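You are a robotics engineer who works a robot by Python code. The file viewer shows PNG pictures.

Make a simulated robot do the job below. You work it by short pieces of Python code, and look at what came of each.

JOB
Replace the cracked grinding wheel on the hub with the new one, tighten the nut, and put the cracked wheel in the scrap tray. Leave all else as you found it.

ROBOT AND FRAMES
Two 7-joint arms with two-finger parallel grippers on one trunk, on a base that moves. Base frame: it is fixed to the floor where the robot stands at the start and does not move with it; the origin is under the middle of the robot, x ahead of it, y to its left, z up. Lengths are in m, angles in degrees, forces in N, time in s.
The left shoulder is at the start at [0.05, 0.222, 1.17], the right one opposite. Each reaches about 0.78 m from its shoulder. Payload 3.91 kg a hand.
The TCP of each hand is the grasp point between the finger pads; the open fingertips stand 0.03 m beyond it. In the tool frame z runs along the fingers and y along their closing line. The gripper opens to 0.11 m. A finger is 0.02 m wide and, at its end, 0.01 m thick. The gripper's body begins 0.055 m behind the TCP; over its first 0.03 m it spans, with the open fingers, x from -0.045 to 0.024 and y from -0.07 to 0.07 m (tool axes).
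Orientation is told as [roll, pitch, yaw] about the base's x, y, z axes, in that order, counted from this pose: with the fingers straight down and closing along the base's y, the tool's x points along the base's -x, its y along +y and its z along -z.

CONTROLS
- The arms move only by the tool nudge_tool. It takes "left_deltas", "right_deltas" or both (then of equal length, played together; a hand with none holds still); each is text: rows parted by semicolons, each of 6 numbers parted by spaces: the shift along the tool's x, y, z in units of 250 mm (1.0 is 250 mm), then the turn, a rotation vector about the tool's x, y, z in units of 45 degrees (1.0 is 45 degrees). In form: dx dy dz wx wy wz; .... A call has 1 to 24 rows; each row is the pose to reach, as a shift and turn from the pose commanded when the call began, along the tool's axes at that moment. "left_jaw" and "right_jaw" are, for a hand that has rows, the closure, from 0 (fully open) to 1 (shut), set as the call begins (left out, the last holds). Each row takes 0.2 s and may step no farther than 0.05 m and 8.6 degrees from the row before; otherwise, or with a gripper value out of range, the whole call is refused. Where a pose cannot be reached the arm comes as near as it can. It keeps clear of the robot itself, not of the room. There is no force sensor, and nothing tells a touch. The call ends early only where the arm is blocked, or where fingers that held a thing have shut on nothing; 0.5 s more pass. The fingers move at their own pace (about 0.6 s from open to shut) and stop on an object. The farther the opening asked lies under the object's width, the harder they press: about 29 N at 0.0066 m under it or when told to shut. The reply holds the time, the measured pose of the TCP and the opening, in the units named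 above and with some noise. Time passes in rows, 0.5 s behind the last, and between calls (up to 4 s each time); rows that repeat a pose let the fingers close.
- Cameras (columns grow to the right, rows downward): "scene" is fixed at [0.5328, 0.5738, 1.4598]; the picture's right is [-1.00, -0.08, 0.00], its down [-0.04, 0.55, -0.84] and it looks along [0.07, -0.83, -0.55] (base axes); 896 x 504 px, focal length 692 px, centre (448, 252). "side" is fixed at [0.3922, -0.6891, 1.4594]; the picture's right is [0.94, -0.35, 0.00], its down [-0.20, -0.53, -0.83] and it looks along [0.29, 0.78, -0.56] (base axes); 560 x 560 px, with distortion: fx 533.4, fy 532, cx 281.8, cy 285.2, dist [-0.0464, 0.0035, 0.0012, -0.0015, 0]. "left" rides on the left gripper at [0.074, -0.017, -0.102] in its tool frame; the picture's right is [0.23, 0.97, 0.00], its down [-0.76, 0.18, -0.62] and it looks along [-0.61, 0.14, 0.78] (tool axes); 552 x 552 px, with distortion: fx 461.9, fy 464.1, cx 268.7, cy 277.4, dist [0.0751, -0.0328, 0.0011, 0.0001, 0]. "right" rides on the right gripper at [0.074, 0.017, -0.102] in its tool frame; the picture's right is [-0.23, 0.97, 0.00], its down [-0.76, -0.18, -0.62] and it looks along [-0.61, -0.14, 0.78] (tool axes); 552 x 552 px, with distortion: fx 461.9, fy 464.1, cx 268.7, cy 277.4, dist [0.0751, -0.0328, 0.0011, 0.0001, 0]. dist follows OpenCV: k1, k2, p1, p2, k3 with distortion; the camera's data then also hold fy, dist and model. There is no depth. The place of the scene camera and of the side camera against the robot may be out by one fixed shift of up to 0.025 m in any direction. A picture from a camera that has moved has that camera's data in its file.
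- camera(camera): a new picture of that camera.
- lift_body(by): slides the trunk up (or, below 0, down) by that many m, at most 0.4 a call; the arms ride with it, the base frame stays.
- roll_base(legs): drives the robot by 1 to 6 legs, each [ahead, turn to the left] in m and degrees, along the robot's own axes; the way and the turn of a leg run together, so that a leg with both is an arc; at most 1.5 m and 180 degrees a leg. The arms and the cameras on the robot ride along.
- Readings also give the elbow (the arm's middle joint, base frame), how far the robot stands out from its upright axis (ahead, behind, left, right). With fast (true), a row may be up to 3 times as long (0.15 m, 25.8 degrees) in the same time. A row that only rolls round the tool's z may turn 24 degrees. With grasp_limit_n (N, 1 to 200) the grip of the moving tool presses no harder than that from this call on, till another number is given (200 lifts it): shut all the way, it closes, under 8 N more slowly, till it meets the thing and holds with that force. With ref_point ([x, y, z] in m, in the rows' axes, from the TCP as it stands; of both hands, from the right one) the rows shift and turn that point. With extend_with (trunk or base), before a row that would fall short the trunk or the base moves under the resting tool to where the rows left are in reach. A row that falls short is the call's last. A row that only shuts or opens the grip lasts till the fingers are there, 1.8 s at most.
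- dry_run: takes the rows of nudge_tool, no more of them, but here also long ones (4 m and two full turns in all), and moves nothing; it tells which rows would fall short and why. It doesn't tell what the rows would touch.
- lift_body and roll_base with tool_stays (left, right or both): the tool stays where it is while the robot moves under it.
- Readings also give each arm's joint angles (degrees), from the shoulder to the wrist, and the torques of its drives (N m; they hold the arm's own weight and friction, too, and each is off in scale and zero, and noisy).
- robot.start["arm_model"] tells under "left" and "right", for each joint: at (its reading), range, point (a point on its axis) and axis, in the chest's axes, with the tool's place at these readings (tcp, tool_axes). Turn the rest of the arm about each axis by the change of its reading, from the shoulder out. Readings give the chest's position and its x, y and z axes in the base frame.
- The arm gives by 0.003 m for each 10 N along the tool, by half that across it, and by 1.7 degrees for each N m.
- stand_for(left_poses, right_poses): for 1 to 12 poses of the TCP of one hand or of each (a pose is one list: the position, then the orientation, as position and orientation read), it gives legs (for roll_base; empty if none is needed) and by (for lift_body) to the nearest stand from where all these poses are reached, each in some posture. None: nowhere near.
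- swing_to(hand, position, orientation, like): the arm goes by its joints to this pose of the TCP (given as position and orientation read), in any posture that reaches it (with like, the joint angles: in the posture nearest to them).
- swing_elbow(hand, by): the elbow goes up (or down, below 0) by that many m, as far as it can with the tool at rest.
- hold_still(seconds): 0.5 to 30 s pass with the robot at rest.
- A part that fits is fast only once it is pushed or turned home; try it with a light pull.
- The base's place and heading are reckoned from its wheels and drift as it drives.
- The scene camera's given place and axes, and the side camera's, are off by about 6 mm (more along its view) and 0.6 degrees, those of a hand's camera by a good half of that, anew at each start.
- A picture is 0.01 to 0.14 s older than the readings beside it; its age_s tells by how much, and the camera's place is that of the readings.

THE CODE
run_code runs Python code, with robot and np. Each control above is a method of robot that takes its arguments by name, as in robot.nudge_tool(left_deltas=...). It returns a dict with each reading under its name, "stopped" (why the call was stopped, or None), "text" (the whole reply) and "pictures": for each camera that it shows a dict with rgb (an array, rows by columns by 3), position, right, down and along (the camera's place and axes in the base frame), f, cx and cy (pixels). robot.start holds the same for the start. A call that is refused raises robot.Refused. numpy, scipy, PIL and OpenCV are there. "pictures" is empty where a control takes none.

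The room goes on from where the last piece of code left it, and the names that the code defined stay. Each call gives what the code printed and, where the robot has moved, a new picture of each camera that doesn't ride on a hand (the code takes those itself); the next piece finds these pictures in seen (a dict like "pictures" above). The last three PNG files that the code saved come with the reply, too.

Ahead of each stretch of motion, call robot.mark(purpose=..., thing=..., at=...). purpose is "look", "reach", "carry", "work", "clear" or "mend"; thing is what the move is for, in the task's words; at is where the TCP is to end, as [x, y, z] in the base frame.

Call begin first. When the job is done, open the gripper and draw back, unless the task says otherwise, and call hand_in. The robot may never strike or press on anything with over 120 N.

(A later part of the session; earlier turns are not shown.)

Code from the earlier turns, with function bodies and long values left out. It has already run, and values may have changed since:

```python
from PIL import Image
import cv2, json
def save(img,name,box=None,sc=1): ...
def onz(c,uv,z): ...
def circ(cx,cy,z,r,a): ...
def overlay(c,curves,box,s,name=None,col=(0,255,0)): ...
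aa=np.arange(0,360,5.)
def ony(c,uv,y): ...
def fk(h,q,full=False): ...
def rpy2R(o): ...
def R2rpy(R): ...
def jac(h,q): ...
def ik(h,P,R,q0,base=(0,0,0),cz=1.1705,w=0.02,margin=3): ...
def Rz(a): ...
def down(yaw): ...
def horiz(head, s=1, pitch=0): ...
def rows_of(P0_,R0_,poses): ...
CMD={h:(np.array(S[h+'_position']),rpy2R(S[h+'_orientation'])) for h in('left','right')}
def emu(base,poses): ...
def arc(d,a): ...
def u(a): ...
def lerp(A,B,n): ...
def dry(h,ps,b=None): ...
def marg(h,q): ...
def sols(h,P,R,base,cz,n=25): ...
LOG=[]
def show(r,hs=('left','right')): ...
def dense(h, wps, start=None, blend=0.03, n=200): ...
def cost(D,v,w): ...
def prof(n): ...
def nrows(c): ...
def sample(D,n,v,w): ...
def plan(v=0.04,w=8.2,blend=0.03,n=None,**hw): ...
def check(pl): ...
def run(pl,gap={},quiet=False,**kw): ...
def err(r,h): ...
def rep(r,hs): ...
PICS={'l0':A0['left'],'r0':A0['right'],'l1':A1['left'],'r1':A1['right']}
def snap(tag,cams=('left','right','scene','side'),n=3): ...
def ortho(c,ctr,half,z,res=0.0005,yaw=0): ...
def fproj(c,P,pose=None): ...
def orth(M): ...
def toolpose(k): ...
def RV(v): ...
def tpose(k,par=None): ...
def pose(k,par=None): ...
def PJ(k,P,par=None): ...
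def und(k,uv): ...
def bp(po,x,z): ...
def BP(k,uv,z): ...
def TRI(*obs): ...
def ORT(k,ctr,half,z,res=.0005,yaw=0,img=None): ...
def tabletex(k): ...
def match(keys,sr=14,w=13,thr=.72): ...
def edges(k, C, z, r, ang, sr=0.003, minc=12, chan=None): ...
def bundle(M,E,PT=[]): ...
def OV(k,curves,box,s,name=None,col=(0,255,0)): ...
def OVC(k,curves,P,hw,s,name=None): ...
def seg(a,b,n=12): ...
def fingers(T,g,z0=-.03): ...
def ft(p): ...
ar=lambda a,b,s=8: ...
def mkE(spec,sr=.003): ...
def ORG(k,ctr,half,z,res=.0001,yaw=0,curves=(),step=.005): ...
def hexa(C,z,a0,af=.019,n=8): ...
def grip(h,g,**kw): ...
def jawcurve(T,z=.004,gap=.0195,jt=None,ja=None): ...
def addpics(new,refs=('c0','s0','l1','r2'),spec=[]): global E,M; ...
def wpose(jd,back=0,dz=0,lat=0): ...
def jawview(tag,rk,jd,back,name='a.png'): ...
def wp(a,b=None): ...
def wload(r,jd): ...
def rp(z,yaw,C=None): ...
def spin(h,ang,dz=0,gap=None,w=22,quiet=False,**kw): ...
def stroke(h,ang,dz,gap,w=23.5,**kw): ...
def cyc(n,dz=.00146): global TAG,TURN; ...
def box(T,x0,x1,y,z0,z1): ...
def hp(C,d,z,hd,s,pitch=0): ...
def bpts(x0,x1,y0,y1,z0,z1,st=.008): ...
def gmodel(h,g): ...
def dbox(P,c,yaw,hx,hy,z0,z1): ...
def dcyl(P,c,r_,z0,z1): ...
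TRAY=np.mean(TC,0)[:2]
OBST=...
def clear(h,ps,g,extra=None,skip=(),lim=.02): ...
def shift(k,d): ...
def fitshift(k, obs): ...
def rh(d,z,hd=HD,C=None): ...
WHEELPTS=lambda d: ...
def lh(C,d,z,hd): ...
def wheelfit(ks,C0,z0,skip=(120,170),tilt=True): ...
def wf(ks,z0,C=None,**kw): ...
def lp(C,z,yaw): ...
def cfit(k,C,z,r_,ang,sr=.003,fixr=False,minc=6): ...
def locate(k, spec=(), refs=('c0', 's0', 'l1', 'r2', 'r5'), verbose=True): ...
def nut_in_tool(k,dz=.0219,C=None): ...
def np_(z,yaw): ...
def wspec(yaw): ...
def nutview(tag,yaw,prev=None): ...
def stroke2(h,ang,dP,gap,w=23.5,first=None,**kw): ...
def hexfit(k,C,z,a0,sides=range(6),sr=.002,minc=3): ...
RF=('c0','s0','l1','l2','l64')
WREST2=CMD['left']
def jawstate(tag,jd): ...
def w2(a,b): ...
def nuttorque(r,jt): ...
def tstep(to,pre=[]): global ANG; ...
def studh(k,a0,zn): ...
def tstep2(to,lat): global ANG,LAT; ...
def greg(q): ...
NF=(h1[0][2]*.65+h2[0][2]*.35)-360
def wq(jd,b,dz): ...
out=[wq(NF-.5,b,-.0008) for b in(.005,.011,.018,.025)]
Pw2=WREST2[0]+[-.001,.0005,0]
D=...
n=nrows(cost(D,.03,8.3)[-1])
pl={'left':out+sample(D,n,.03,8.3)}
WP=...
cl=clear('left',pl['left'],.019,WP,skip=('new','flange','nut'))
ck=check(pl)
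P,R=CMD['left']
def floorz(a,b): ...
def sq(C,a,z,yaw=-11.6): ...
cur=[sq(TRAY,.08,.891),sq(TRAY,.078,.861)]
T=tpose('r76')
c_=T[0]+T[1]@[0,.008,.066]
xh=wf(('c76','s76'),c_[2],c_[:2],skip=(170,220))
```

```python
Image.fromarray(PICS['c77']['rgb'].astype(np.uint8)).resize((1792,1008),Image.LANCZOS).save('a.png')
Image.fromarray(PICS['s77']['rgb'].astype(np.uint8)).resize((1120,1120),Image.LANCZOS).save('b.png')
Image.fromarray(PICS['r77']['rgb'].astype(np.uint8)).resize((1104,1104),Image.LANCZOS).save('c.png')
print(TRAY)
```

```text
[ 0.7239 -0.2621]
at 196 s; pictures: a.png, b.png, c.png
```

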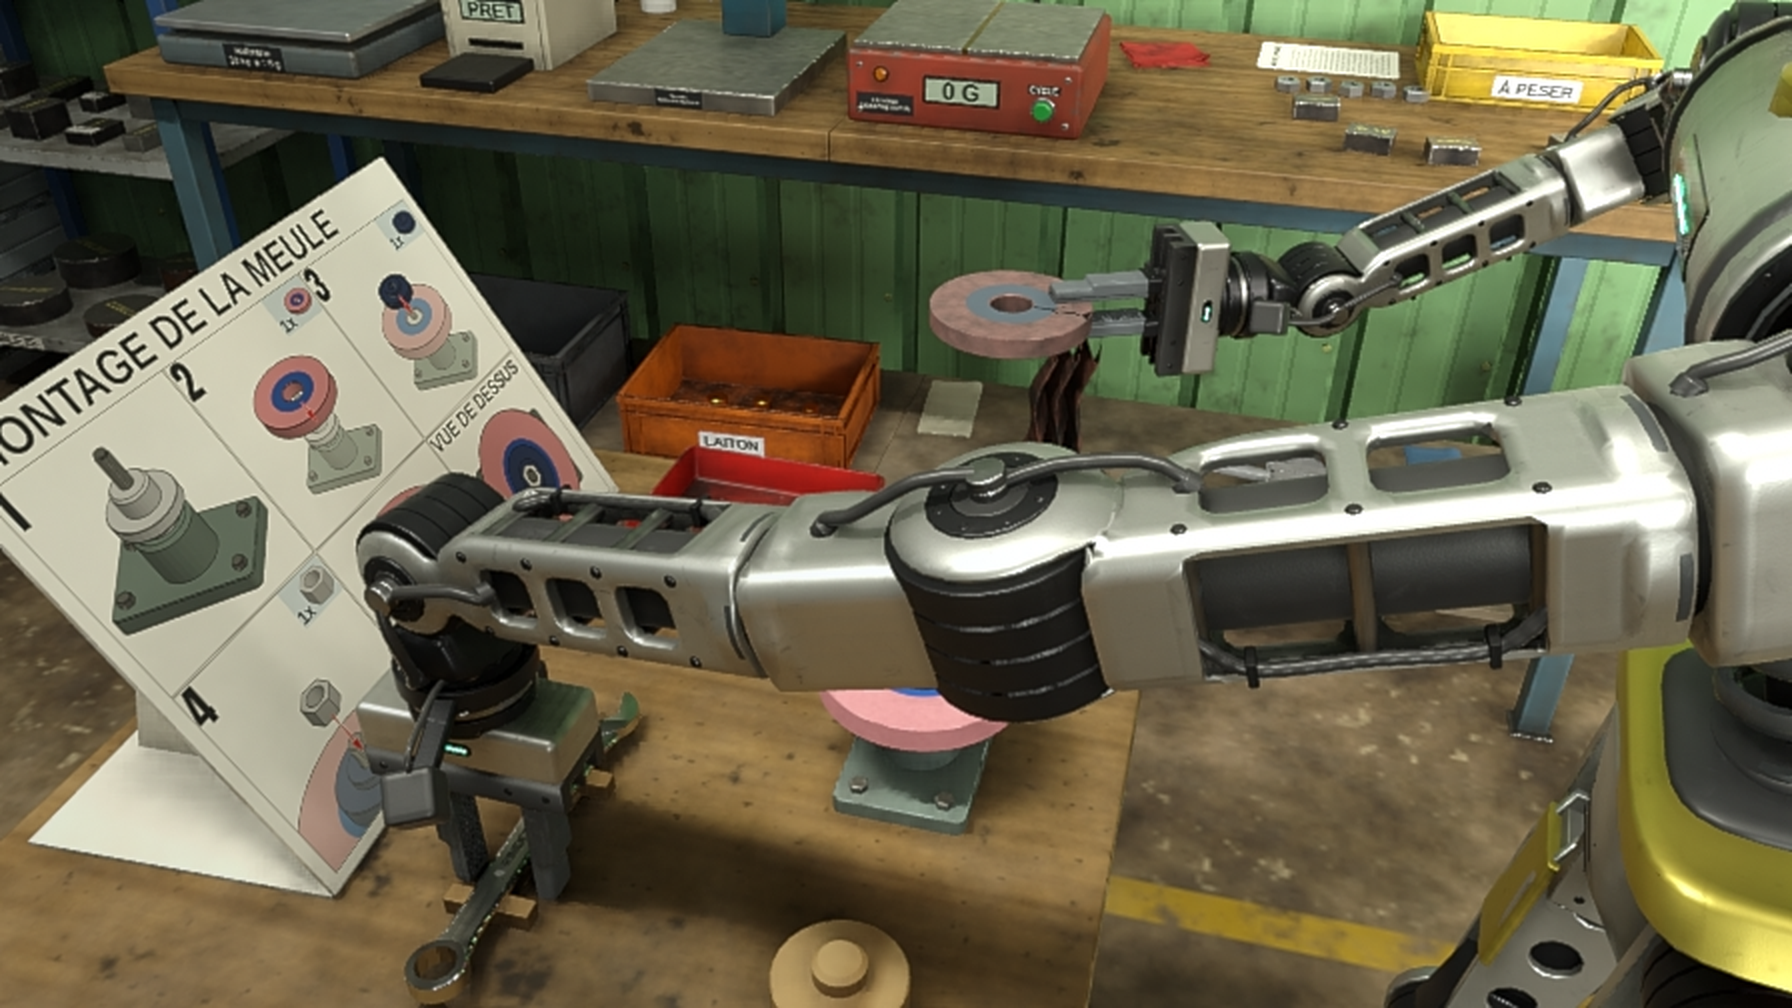

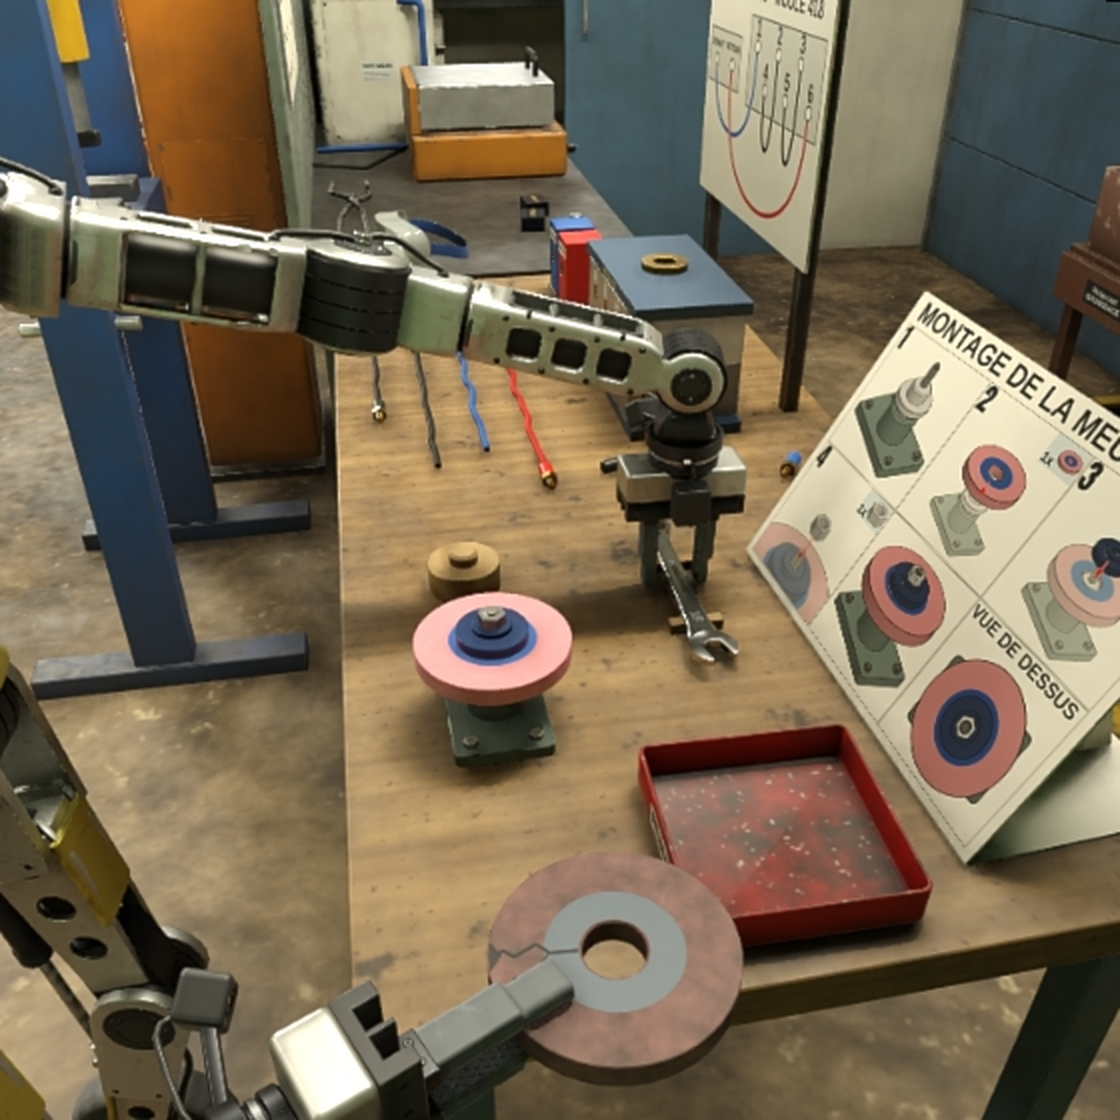

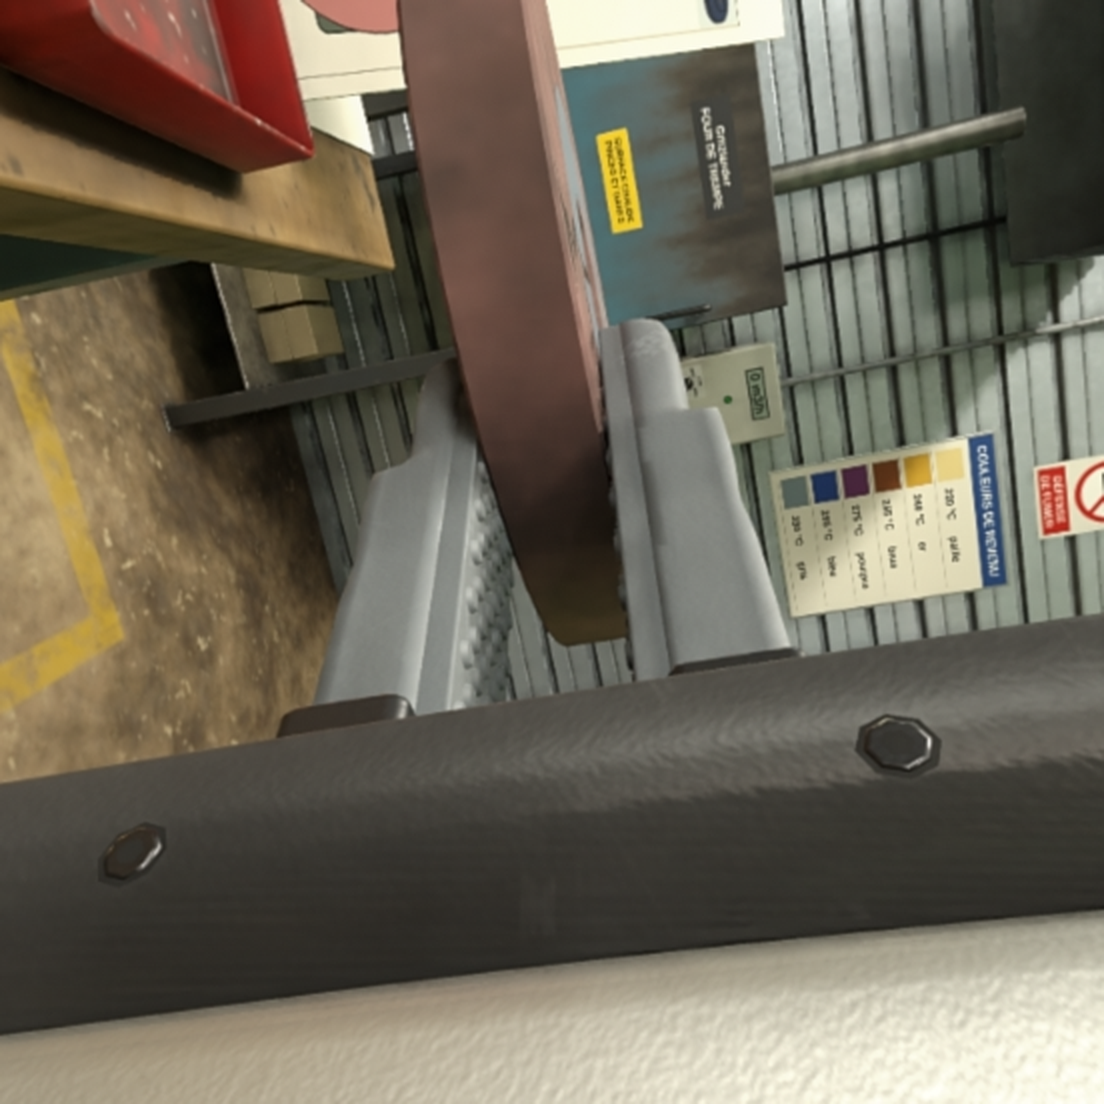

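```python
PL,RL=CMD['left']
for tgt,yw in(([.45,.22,1.06],-100.6),([.45,.22,1.06],-70),([.46,.2,1.04],-100.6)):
    plL=plan(left=[(PL+[0,0,.085],RL),(np.array(tgt),down(yw))],v=.045)
    print(tgt,yw,check(plL),clear('left',plL['left'],.04,skip=('new','nut','flange','held')))
print([p[0].round(3) for p in plL['left'][:6]])
HD=33.4;TC=TRAY+[.001,.001];UD=np.array([np.cos(np.radians(HD)),np.sin(np.radians(HD))]);ZF=.862
def tp(pt,at,p):
    # tool point (y,z) at (s,z)
    c,s=np.cos(np.radians(p)),np.sin(np.radians(p))
    S=at[0]-(pt[0]*s+pt[1]*c);Z=at[1]-(pt[0]*c-pt[1]*s)
    return (np.r_[TC+S*UD,Z],horiz(HD,1,p))
def traywalls(W):
    L=(W[:,:2]-TC)@Rz(-11.6)[:2,:2];m=np.abs(L).max(1)
    out=np.linalg.norm(np.maximum(np.abs(L)-.083,0),axis=1)
    dh=np.where(m<.079,.079-m,np.where(m>.083,out,-.001));dz=W[:,2]-.891
    d=np.where(dz>0,np.hypot(np.maximum(dh,0),dz),dh)
    return d
def trayfloor(W): return W[:,2]-ZF
OBST['walls']=traywalls;OBST['floor']=trayfloor
SK=('new','nut','flange','held','tray','table')
for p in (24,27,30):
    T=tp((-.008,.126),(.066,ZF),p);print(p,T[0].round(4))
    Hh=(T[0]+[0,0,.015],T[1])
    plR=plan(right=[(T[0]+[-.02*UD[0],-.02*UD[1],.06],T[1]),Hh,T],v=.04)
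    print(check(plR),clear('right',plR['right'],.016,extra=WHEELPTS(.0635),skip=SK))
    sv=CMD['right'];CMD['right']=T;print('open',clear('right',[T],.06,skip=SK));CMD['right']=sv
```

```text
[0.45, 0.22, 1.06] -100.6 13 rows: left hand would fall short: row 13 (row 13: joint 4 at its end (1 is at the shoulder); short by 0.015 m and 0.0 degrees; the last pose is in reach with the trunk moved by -0.1 m; with extend_with the robot looks for a place from which the rows are in reach) {('fing', 'table'): (11.7, 1)}
[0.45, 0.22, 1.06] -70 13 rows: left hand would fall short: row 13 (row 13: joint 4 at its end (1 is at the shoulder); short by 0.015 m and 1.0 degrees; the last pose is in reach with the trunk moved by -0.1 m; with extend_with the robot looks for a place from which the rows are in reach) {('fing', 'table'): (11.7, 1)}
[0.46, 0.2, 1.04] -100.6 12 rows: left hand would fall short: row 12 (row 12: joint 4 at its end (1 is at the shoulder); short by 0.008 m and 0.0 degrees; the last pose is in reach with the trunk moved by -0.1 m; with extend_with the robot looks for a place from which the rows are in reach) {('fing', 'table'): (12.0, 1)}
[array([0.801, 0.064, 0.915]), array([0.801, 0.064, 0.958]), array([0.775, 0.074, 0.983]), array([0.736, 0.09 , 0.99 ]), array([0.697, 0.106, 0.997]), array([0.657, 0.122, 1.004])]
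24 [ 0.6866 -0.2863  0.9206]
9 rows: every row is in reach {('load', 'walls'): (8.3, 9), ('body', 'walls'): (1.9, 9), ('load', 'floor'): (-0.0, 9)}
open {('fing', 'walls'): (2.2, 1), ('fing', 'floor'): (9.8, 1), ('body', 'walls'): (1.9, 1)}
27 [ 0.6893 -0.2845  0.9263]
9 rows: every row is in reach {('load', 'walls'): (7.4, 9), ('load', 'floor'): (-0.0, 9), ('body', 'walls'): (9.5, 9)}
open {('fing', 'walls'): (10.4, 1), ('fing', 'floor'): (15.1, 1), ('body', 'walls'): (9.5, 1)}
30 [ 0.6922 -0.2826  0.9319]
9 rows: every row is in reach {('load', 'walls'): (6.5, 9), ('load', 'floor'): (0.0, 9), ('body', 'walls'): (19.1, 9)}
open {('fing', 'walls'): (17.3, 1), ('body', 'walls'): (19.1, 1)}
at 196 s; pictures: scene, side
```

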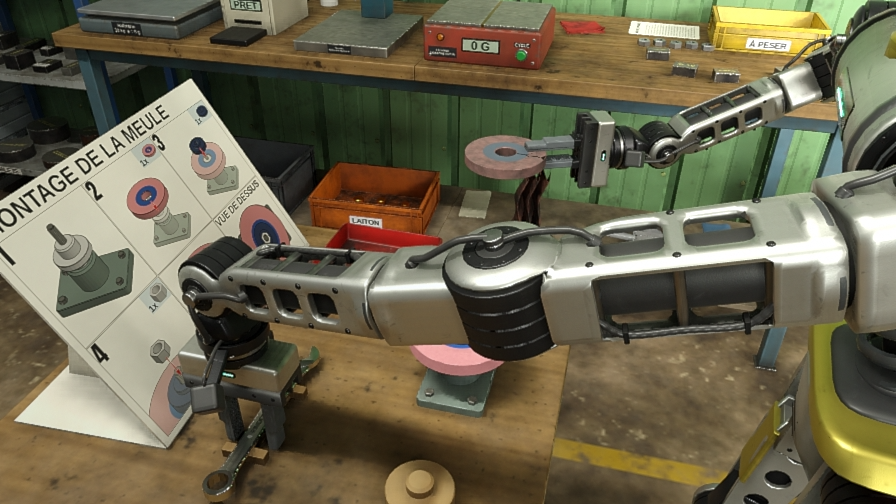

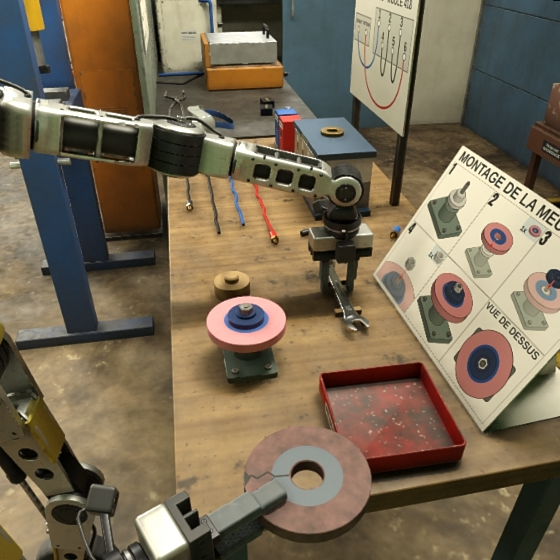

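```python
tgt=np.array([.50,.22,1.04])
plL=plan(left=[(PL+[0,0,.085],RL),(tgt,RL)],v=.045)
t=check(plL);print(t,clear('left',plL['left'],.04,skip=('new','nut','flange','held','floor')))
if 'every row' in t:
    robot.mark(purpose='clear',thing='wrench',at=tgt.tolist())
    r=run(plL)
```

```text
11 rows: every row is in reach {('fing', 'table'): (12.3, 1)}
left t 198.9 [0.5, 0.2229, 1.0393] [0.2, 0.2, -100.7] gap 0.0398 err mm [ 0.   2.9 -0.7] deg [ 0.16 -0.23 -0.1 ] cz 1.2323 
   q [76.2, 95.8, -77.6, 136.8, 89.8, -88.0, -41.3] tq [4.2, 1.26, 4.92, -0.37, 0.1, -0.07, 0.06] el [0.3342, 0.4602, 1.2368]
at 199 s; pictures: scene, side
```

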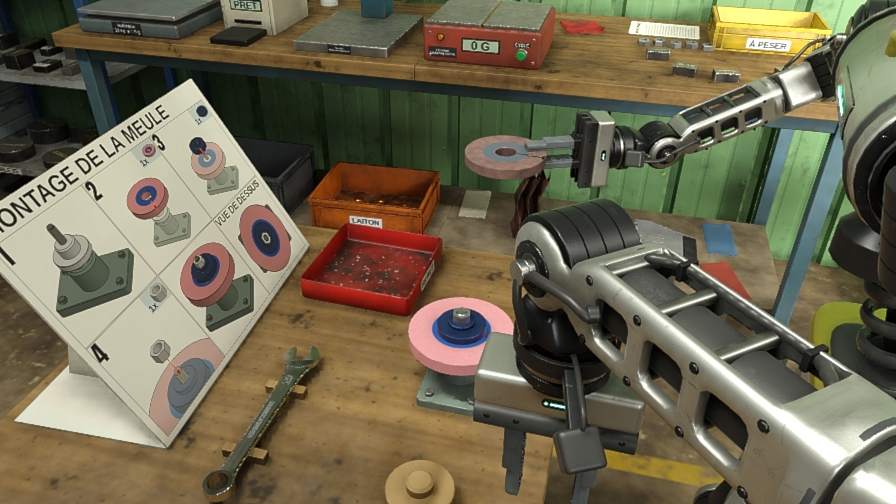

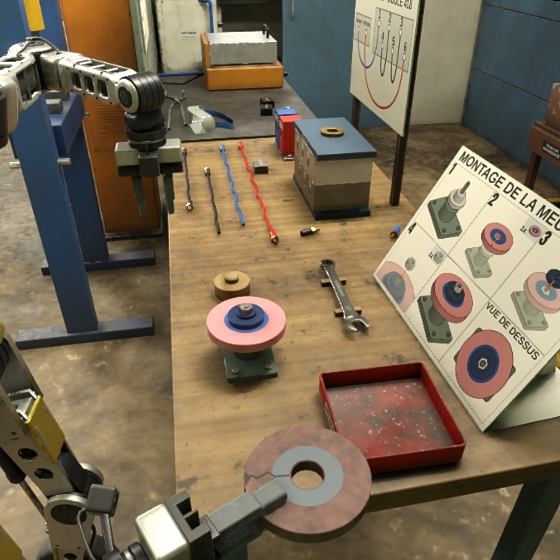

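```python
TD=tp((-.008,.126),(.065,ZF),29)
Hh=(TD[0]+[0,0,.012],TD[1])
plR=plan(right=[(TD[0]+[-.015*UD[0],-.015*UD[1],.06],TD[1]),Hh],v=.04)
t=check(plR);print(t,clear('right',plR['right'],.016,extra=WHEELPTS(.0635),skip=SK))
print([p[0].round(3) for p in plR['right']])
if 'every row' in t:
    robot.mark(purpose='carry',thing='cracked wheel',at=TD[0].tolist())
    r=run(plR)
    snap('78',['scene','side','right'])
    def wcurves(T,d=.0635,dy=0):
        a=np.radians(np.arange(0,360,3.));o=[]
        for y,r_ in((.008,.0625),(-.008,.0625),(.008,.016)):
            o.append(np.c_[.001+r_*np.cos(a),np.full(len(a),y+dy),d+r_*np.sin(a)]@T[1].T+T[0])
        return o
    T=CMD['right'];cv=wcurves(T)+[sq(TC,.079,ZF),sq(TC,.081,.891)]
    OVC('c78',cv,[*TC,.9],95,6,'a.png');OVC('s78',cv,[*TC,.9],95,6,'b.png')
    OV('r78',cv,(0,0,552,552),2,'c.png')
```

```text
9 rows: every row is in reach {('load', 'walls'): (9.2, 9), ('load', 'floor'): (12.0, 9)}
[array([ 0.496, -0.41 ,  0.999]), array([ 0.527, -0.389,  0.998]), array([ 0.559, -0.369,  0.996]), array([ 0.59 , -0.349,  0.994]), array([ 0.622, -0.328,  0.993]), array([ 0.653, -0.308,  0.991]), array([ 0.681, -0.29 ,  0.978]), array([ 0.687, -0.286,  0.954]), array([ 0.69 , -0.284,  0.942])]
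right t 201.4 [0.689, -0.2838, 0.9408] [61.3, -0.1, -56.6] gap 0.0159 err mm [-1.4  0.  -1.3] deg [ 0.08 -0.31  0.  ] cz 1.2323 
   q [87.2, 27.1, -127.9, 71.5, -125.1, -12.5, -49.1] tq [18.24, -1.48, 5.14, -1.62, 0.15, -1.08, 0.08] el [0.3293, -0.4496, 1.2091]
at 201 s; pictures: scene, side, a.png, b.png, c.png
```

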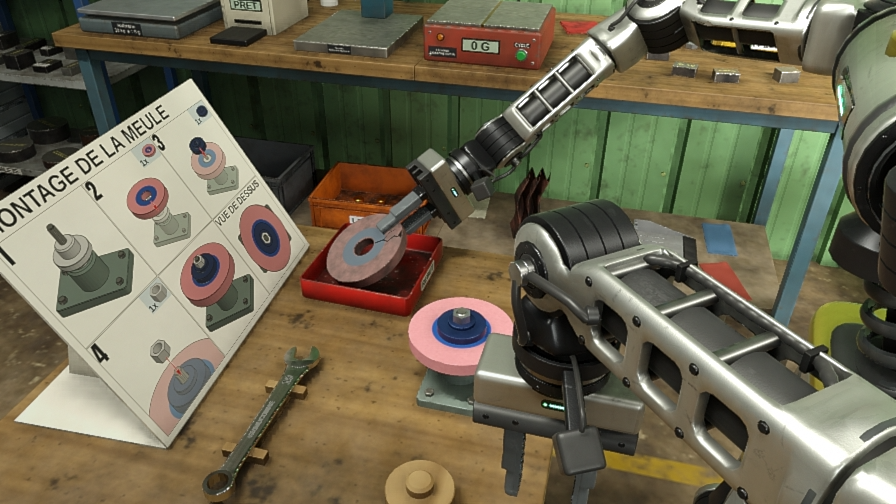

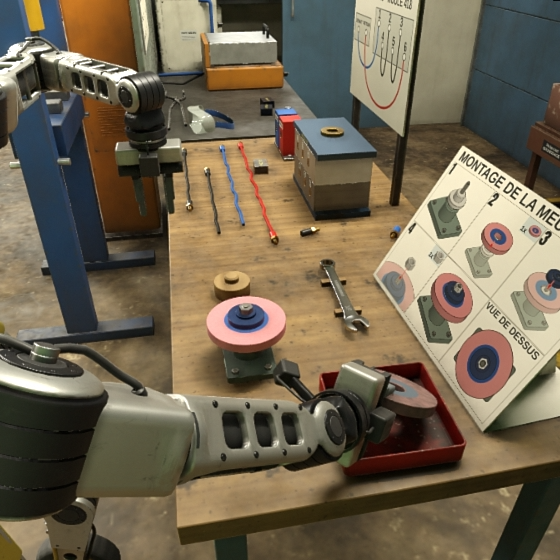

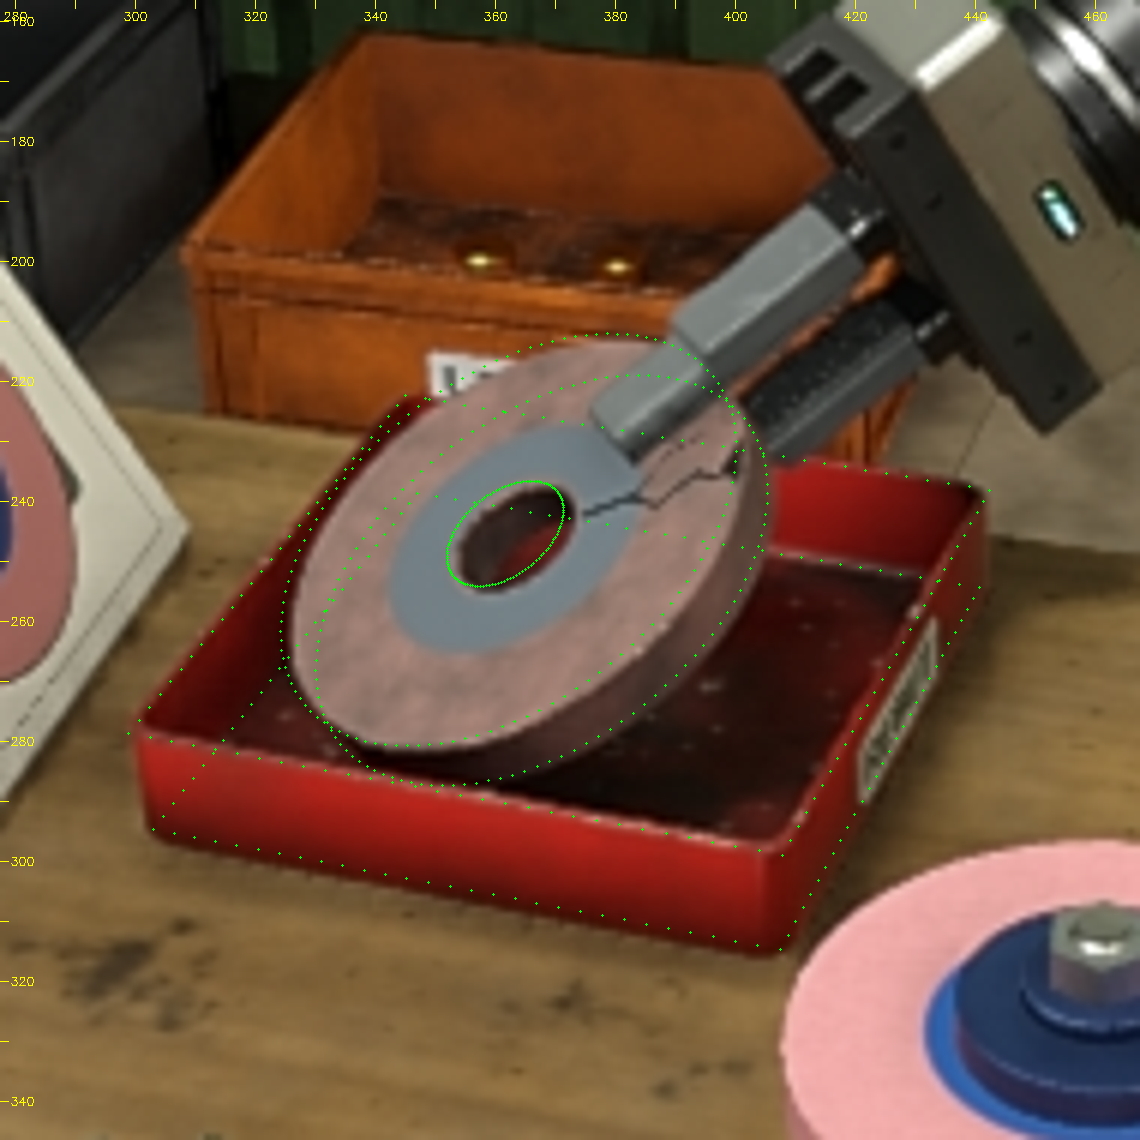

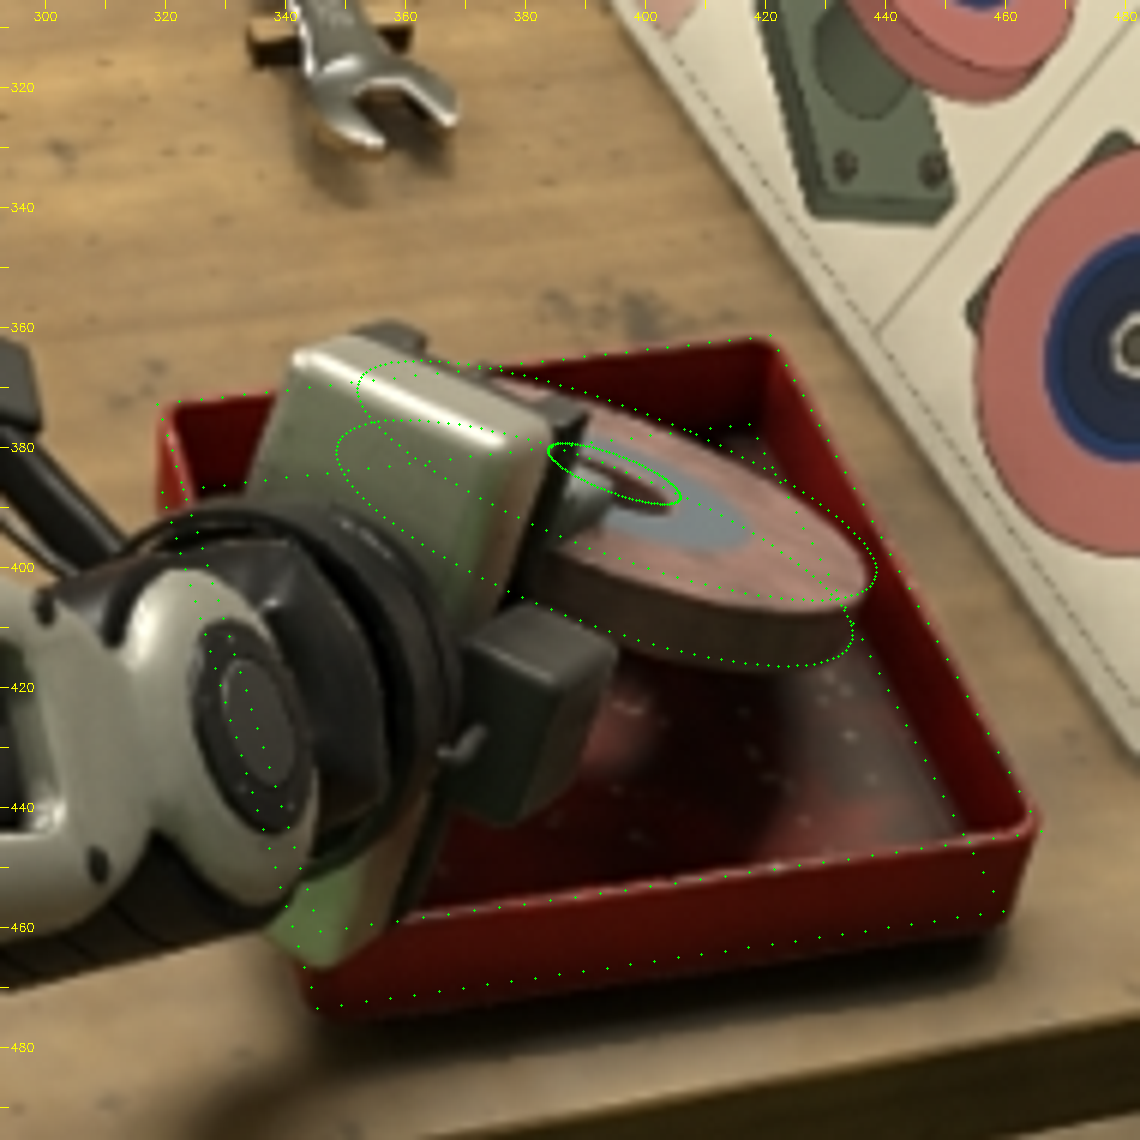

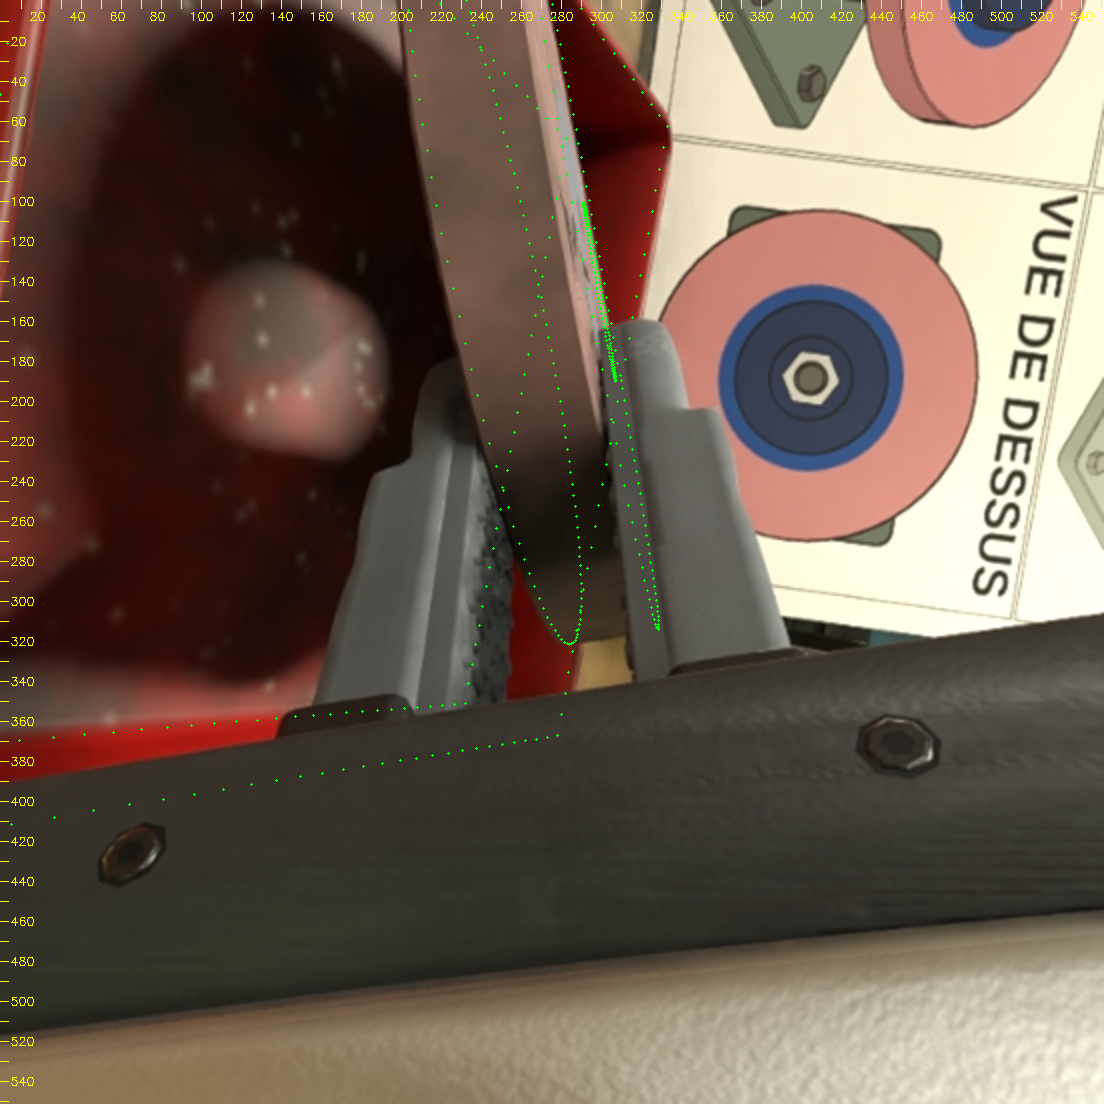

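```python
OFF=np.array([.0018,.0005,.002]);FS=.068;G=.06
def o(T): return (T[0]+OFF,T[1])
TD=tp((-.008,.126),(FS,ZF),29)
def Nb(th): return (FS-.125*np.cos(np.radians(th)),ZF+.125*np.sin(np.radians(th)))
W1=[tp((-G/2,.003),Nb(th),p) for th,p in((17,36),(15.2,43),(13.5,50))]
W2=[tp((-G/2,.03),(s,ZF+.008),p) for s,p in((-.046,56),(-.055,60),(-.063,63))]
for T in [TD]+W1+W2: print(T[0].round(4))
sv=CMD['right'];CMD['right']=TD
pl2=plan(right=W1+W2,v=.008,w=5,blend=.01)
print(len(pl2['right']),clear('right',pl2['right'],G,skip=SK))
# quasi-static wheel angle and upper finger clearance
for P,R in [TD]+pl2['right']:
    s=(P[:2]-TC)@UD;z=P[2]-ZF;p=np.arcsin(-R[2,2]);ty=np.array([np.sin(p),np.cos(p)]);tz=np.array([np.cos(p),-np.sin(p)])
    th=0
    for t_ in np.arange(30,0,-.1):
        q=np.array(Nb(t_))-[s,z+ZF]
        if q@ty<-G/2 and q@tz<.03: th=t_;break
    up=np.array([s,z])+G/2*ty+.03*tz;n=np.array([np.sin(np.radians(th)),np.cos(np.radians(th))])
    print('p %.1f th %.1f zc %.4f upper clr %.1f'%(np.degrees(p),th,q@tz,((up-[FS,0])@n-.016)*1000))
CMD['right']=sv
print(clear('right',[TD],.016,extra=WHEELPTS(.0635),skip=SK))
print(check({'right':[o(TD)]+[o(T) for T in pl2['right']]}))
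```

```text
[ 0.6929 -0.2822  0.9301]
[ 0.6946 -0.2811  0.9246]
[ 0.6962 -0.28    0.9188]
[ 0.6978 -0.279   0.9128]
[ 0.6933 -0.2819  0.9116]
[ 0.6882 -0.2853  0.911 ]
[ 0.6833 -0.2885  0.9103]
9 {('fing', 'walls'): (6.0, 9), ('fing', 'floor'): (2.3, 6), ('body', 'walls'): (16.3, 1)}
p 29.0 th 18.8 zc 0.0030 upper clr 38.4
p 31.3 th 18.2 zc 0.0030 upper clr 36.4
p 35.9 th 17.0 zc 0.0030 upper clr 32.0
p 40.5 th 15.8 zc 0.0030 upper clr 27.2
p 45.2 th 14.6 zc 0.0031 upper clr 22.1
p 49.8 th 13.4 zc 0.0035 upper clr 16.7
p 54.4 th 11.0 zc 0.0106 upper clr 14.3
p 59.0 th 6.2 zc 0.0235 upper clr 15.1
p 61.7 th 0.0 zc 0.0381 upper clr 20.4
p 63.0 th 0.0 zc 0.0397 upper clr 19.2
{('load', 'walls'): (5.4, 1), ('load', 'floor'): (0.0, 1), ('body', 'walls'): (15.9, 1)}
10 rows: right hand would fall short: row 7, 8, 9, 10 (row 7: joint 3, 5 at its end (1 is at the shoulder); short by 0.003 m and 7.0 degrees; another posture of the arm reaches the last pose; with extend_with the robot looks for a place from which the rows are in reach)
at 201 s; pictures: scene, side
```

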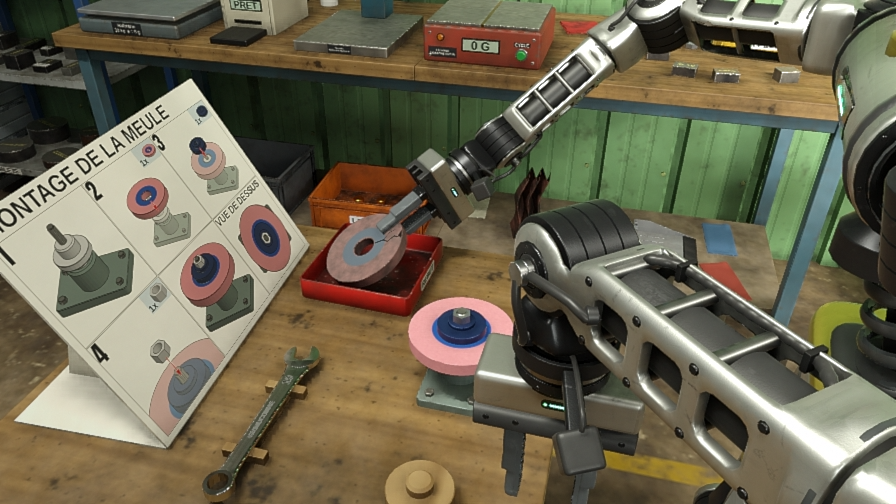

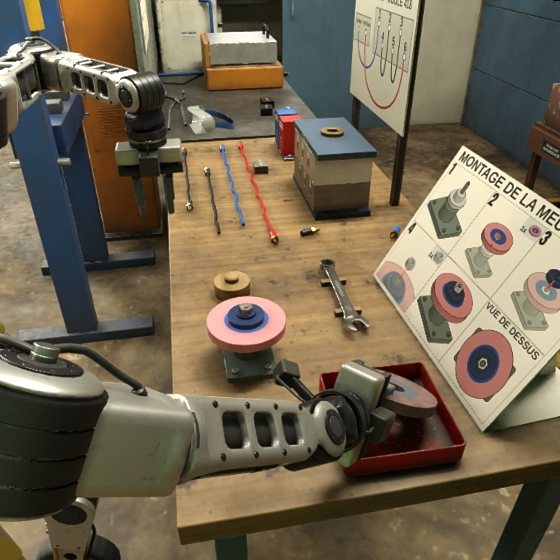

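```python
AM=robot.start['arm_model']['right']
print(AM)
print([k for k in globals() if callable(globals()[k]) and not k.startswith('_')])
print({k:v for k,v in LOG[-1].items() if 'chest' in k})
```

```text
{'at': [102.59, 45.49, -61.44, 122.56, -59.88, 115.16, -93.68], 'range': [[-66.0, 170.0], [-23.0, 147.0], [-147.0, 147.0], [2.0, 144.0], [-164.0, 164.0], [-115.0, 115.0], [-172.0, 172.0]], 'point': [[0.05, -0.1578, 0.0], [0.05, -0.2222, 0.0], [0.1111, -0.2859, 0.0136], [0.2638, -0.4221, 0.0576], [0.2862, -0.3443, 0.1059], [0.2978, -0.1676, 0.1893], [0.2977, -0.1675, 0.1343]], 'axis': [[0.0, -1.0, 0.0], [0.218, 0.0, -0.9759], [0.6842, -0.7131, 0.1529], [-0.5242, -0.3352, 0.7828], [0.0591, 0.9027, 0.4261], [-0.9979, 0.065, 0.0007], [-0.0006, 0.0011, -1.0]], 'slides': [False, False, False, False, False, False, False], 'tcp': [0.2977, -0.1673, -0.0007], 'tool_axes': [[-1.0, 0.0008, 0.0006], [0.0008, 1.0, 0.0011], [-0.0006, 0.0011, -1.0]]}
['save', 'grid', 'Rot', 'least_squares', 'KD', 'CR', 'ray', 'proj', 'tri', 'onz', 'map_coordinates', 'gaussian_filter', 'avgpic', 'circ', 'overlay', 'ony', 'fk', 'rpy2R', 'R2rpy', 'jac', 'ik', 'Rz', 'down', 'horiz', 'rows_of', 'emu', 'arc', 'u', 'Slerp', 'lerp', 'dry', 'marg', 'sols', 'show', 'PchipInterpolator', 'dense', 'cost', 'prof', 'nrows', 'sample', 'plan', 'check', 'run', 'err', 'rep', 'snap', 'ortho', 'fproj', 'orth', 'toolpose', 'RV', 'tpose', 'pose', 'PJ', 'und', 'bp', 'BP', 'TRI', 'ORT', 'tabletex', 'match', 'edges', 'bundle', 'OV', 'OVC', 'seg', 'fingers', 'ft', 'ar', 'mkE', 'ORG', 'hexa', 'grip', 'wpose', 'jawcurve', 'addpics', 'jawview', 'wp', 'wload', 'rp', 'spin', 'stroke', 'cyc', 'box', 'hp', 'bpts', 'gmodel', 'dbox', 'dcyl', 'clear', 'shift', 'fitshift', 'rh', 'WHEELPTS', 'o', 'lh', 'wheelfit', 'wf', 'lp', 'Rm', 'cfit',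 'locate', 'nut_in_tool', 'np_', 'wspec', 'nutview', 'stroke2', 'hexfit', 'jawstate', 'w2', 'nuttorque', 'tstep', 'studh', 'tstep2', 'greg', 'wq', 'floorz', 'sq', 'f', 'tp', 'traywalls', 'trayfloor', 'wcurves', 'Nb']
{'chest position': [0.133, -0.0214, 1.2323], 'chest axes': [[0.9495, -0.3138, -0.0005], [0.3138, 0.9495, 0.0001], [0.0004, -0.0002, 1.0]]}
at 201 s; pictures: none, as the robot has not moved
```

```python
AM=robot.start['arm_model']
BS=(.133,-.0214,-18.29);CZ=1.2323
q0=np.array(LOG[-1]['right_joint angles'])
print(ik('right',*CMD['right'],q0,BS,CZ))
for nm,T in(('now',CMD['right']),('TD',o(TD)),('43',o(W1[1])),('50',o(W1[2])),('63',o(W2[2]))):
    S=sols('right',*T,BS,CZ,n=40);print(nm)
    last=None
    for m,q,el in sorted(S,key=lambda t:(t[1][5]>0,t[1][2])):
        if last is None or np.abs(q-last).max()>8: print('   ',round(m,1),q.round(0),el.round(3));last=q
```

```text
(array([  87.5394,   26.4387, -128.584 ,   71.0522, -125.076 ,  -12.6288,  -48.303 ]), np.float64(0.0007631100209902024), array([ 0.3325, -0.4461,  1.208 ]))
now
    0.5 [  81.   30. -116.   71. -163.   -9.  -19.] [ 0.318 -0.457  1.183]
    5.7 [  76.   32. -107.   71.  158.   -9.   13.] [ 0.309 -0.461  1.164]
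    55.0 [ 58.  32. -75.  71.  99. -22.  52.] [ 0.281 -0.453  1.099]
    28.0 [ 32.   5. -11.  71.  55. -58.  39.] [ 0.271 -0.325  0.992]
    11.6 [  91.   24. -135.   71.   68.   16.  124.] [ 0.341 -0.438  1.221]
    22.1 [  86.   28. -125.   71.   46.   11.  138.] [ 0.328 -0.45   1.201]
    0.5 [  80.   31. -113.   71.    4.    8.  171.] [ 0.315 -0.458  1.177]
    0.9 [  77.   31. -109.   71.  -16.    9. -171.] [ 0.31  -0.46   1.167]
    21.8 [  73.   32. -101.   71.  -42.   11. -150.] [ 0.302 -0.462  1.151]
    37.2 [  66.   33.  -89.   71.  -65.   15. -135.] [ 0.292 -0.46   1.127]
    42.5 [  60.   32.  -79.   71.  -77.   20. -129.] [ 0.284 -0.456  1.106]
    44.6 [  50.   29.  -61.   71.  -92.   29. -127.] [ 0.272 -0.438  1.069]
    41.4 [  40.   22.  -40.   71. -106.   41. -131.] [ 0.264 -0.402  1.028]
    36.8 [  35.   14.  -25.   71. -115.   50. -135.] [ 0.265 -0.367  1.006]
    26.1 [  32.    3.   -8.   71. -128.   60. -143.] [ 0.273 -0.315  0.991]
TD
    0.5 [  93.   17. -146.   68.  -99.  -23.  -60.] [ 0.359 -0.413  1.232]
    11.5 [  89.   22. -135.   68. -113.  -17.  -55.] [ 0.346 -0.431  1.213]
    0.5 [  80.   28. -116.   68. -163.   -9.  -19.] [ 0.322 -0.45   1.175]
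    4.2 [  74.   30. -106.   68.  160.  -10.   11.] [ 0.312 -0.454  1.155]
    28.7 [ 70.  31. -98.  68. 135. -12.  30.] [ 0.304 -0.455  1.139]
    45.0 [ 65.  31. -89.  68. 119. -15.  40.] [ 0.297 -0.454  1.122]
    53.5 [ 59.  30. -77.  68. 104. -21.  47.] [ 0.287 -0.448  1.098]
    52.1 [ 54.  29. -68.  68.  95. -25.  49.] [ 0.28  -0.439  1.078]
    49.3 [ 48.  26. -56.  68.  86. -31.  49.] [ 0.274 -0.425  1.056]
    45.5 [ 43.  22. -45.  68.  78. -37.  48.] [ 0.27  -0.407  1.036]
    40.1 [ 38.  17. -33.  68.  70. -44.  45.] [ 0.268 -0.381  1.016]
    12.1 [ 33. -11.  12.  68.  38. -68.  25.] [ 0.294 -0.254  0.997]
    0.5 [ 38. -22.  33.  68.  23. -75.  13.] [ 0.319 -0.208  1.023]
    0.5 [  78.   29. -112.   68.    3.    9.  171.] [ 0.318 -0.452  1.168]
    0.5 [  75.   30. -107.   68.  -17.    9. -171.] [ 0.313 -0.454  1.157]
    19.3 [  71.   31.  -99.   68.  -42.   11. -153.] [ 0.305 -0.455  1.141]
    33.1 [  65.   31.  -88.   68.  -62.   15. -139.] [ 0.296 -0.453  1.12 ]
    40.2 [  57.   30.  -74.   68.  -79.   22. -132.] [ 0.285 -0.445  1.091]
    41.4 [  48.   26.  -56.   68.  -94.   31. -131.] [ 0.274 -0.425  1.056]
    40.0 [  43.   23.  -45.   68. -101.   37. -132.] [ 0.27  -0.407  1.036]
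    28.9 [  33.    6.  -13.   68. -123.   56. -142.] [ 0.272 -0.329  0.995]
    23.3 [  32.    0.   -5.   68. -129.   60. -146.] [ 0.278 -0.303  0.991]
43
    48.5 [ 74.  26. -98.  65. 103. -25.  64.] [ 0.325 -0.439  1.152]
    49.3 [ 64.  26. -80.  65.  88. -33.  66.] [ 0.312 -0.435  1.115]
    47.3 [ 57.  24. -66.  65.  78. -40.  64.] [ 0.304 -0.423  1.087]
    43.3 [ 50.  20. -51.  65.  68. -48.  61.] [ 0.297 -0.403  1.059]
    36.5 [ 43.  13. -34.  65.  57. -56.  55.] [ 0.294 -0.37   1.032]
    31.2 [ 40.   8. -24.  65.  49. -61.  51.] [ 0.295 -0.345  1.019]
    21.8 [ 38.  -1.  -8.  65.  37. -68.  43.] [ 0.302 -0.302  1.009]
    13.4 [ 38. -10.   6.  65.  26. -73.  35.] [ 0.311 -0.264  1.012]
    0.5 [ 42. -22.  29.  65.   8. -77.  21.] [ 0.333 -0.211  1.037]
    0.5 [  95.   14. -145.   65.   31.   13.  171.] [ 0.369 -0.398  1.24 ]
    15.5 [  90.   19. -132.   65.  -14.   12. -154.] [ 0.355 -0.418  1.218]
    33.0 [  82.   24. -114.   65.  -57.   17. -124.] [ 0.339 -0.435  1.184]
    49.6 [  67.   27.  -85.   65.  -88.   31. -114.] [ 0.315 -0.437  1.126]
    47.9 [  59.   25.  -69.   65. -100.   39. -115.] [ 0.305 -0.426  1.093]
    44.7 [  52.   22.  -56.   65. -109.   46. -118.] [ 0.299 -0.41   1.067]
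    41.6 [  48.   19.  -46.   65. -115.   50. -120.] [ 0.296 -0.395  1.05 ]
    38.4 [  45.   15.  -38.   65. -120.   54. -123.] [ 0.295 -0.379  1.038]
    33.4 [  42.   10.  -28.   65. -128.   59. -127.] [ 0.295 -0.356  1.024]
    26.0 [  39.    3.  -15.   65. -138.   65. -133.] [ 0.298 -0.321  1.012]
50
    46.1 [ 74.  23. -97.  61.  98. -33.  69.] [ 0.337 -0.426  1.154]
    46.1 [ 67.  23. -83.  61.  86. -39.  69.] [ 0.328 -0.423  1.126]
    41.4 [ 54.  18. -55.  61.  67. -53.  65.] [ 0.314 -0.398  1.074]
    31.7 [ 45.   9. -30.  61.  48. -64.  56.] [ 0.31  -0.351  1.036]
    12.8 [ 41. -10.   5.  61.  20. -75.  38.] [ 0.323 -0.264  1.023]
    0.5 [ 45. -22.  28.  61.   1. -78.  25.] [ 0.341 -0.214  1.046]
    0.5 [  95.   10. -146.   61.    4.   16. -158.] [ 0.378 -0.381  1.244]
    7.1 [  93.   13. -140.   61.  -14.   16. -145.] [ 0.372 -0.393  1.234]
    13.7 [  91.   16. -133.   61.  -31.   18. -134.] [ 0.366 -0.402  1.223]
    45.7 [  76.   23. -101.   61.  -78.   31. -112.] [ 0.34  -0.426  1.162]
    46.3 [  70.   23.  -89.   61.  -89.   37. -111.] [ 0.331 -0.425  1.138]
    44.5 [  60.   21.  -69.   61. -104.   46. -113.] [ 0.32  -0.413  1.098]
    39.3 [  51.   16.  -48.   61. -118.   56. -117.] [ 0.312 -0.387  1.062]
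    18.4 [  42.   -0.  -13.   61. -146.   71. -132.] [ 0.314 -0.309  1.022]
63
    2.4 [  96.    9. -145.   58.  151.  -28.   54.] [ 0.381 -0.373  1.249]
    24.8 [  88.   16. -122.   58.  118.  -36.   69.] [ 0.365 -0.403  1.213]
    41.8 [ 64.  19. -70.  58.  72. -60.  72.] [ 0.334 -0.404  1.111]
    36.1 [ 54.  13. -47.  58.  54. -70.  66.] [ 0.327 -0.376  1.072]
    32.3 [ 51.   9. -37.  58.  46. -74.  62.] [ 0.326 -0.358  1.058]
    22.9 [ 46.  -0. -17.  58.  28. -81.  53.] [ 0.328 -0.313  1.039]
    2.9 [ 47. -20.  21.  58.  -7. -85.  33.] [ 0.348 -0.226  1.052]
    0.5 [  97.    8. -146.   58.  -25.   27. -128.] [ 0.383 -0.369  1.252]
    14.7 [  92.   13. -132.   58.  -49.   32. -116.] [ 0.372 -0.392  1.23 ]
    30.7 [  86.   18. -116.   58.  -69.   39. -109.] [ 0.361 -0.408  1.202]
    43.4 [  75.   20.  -93.   58.  -90.   49. -106.] [ 0.346 -0.415  1.157]
    40.7 [  61.   18.  -64.   58. -113.   63. -110.] [ 0.332 -0.399  1.1  ]
    35.3 [  53.   12.  -45.   58. -128.   71. -115.] [ 0.327 -0.372  1.068]
at 201 s; pictures: none, as the robot has not moved
```

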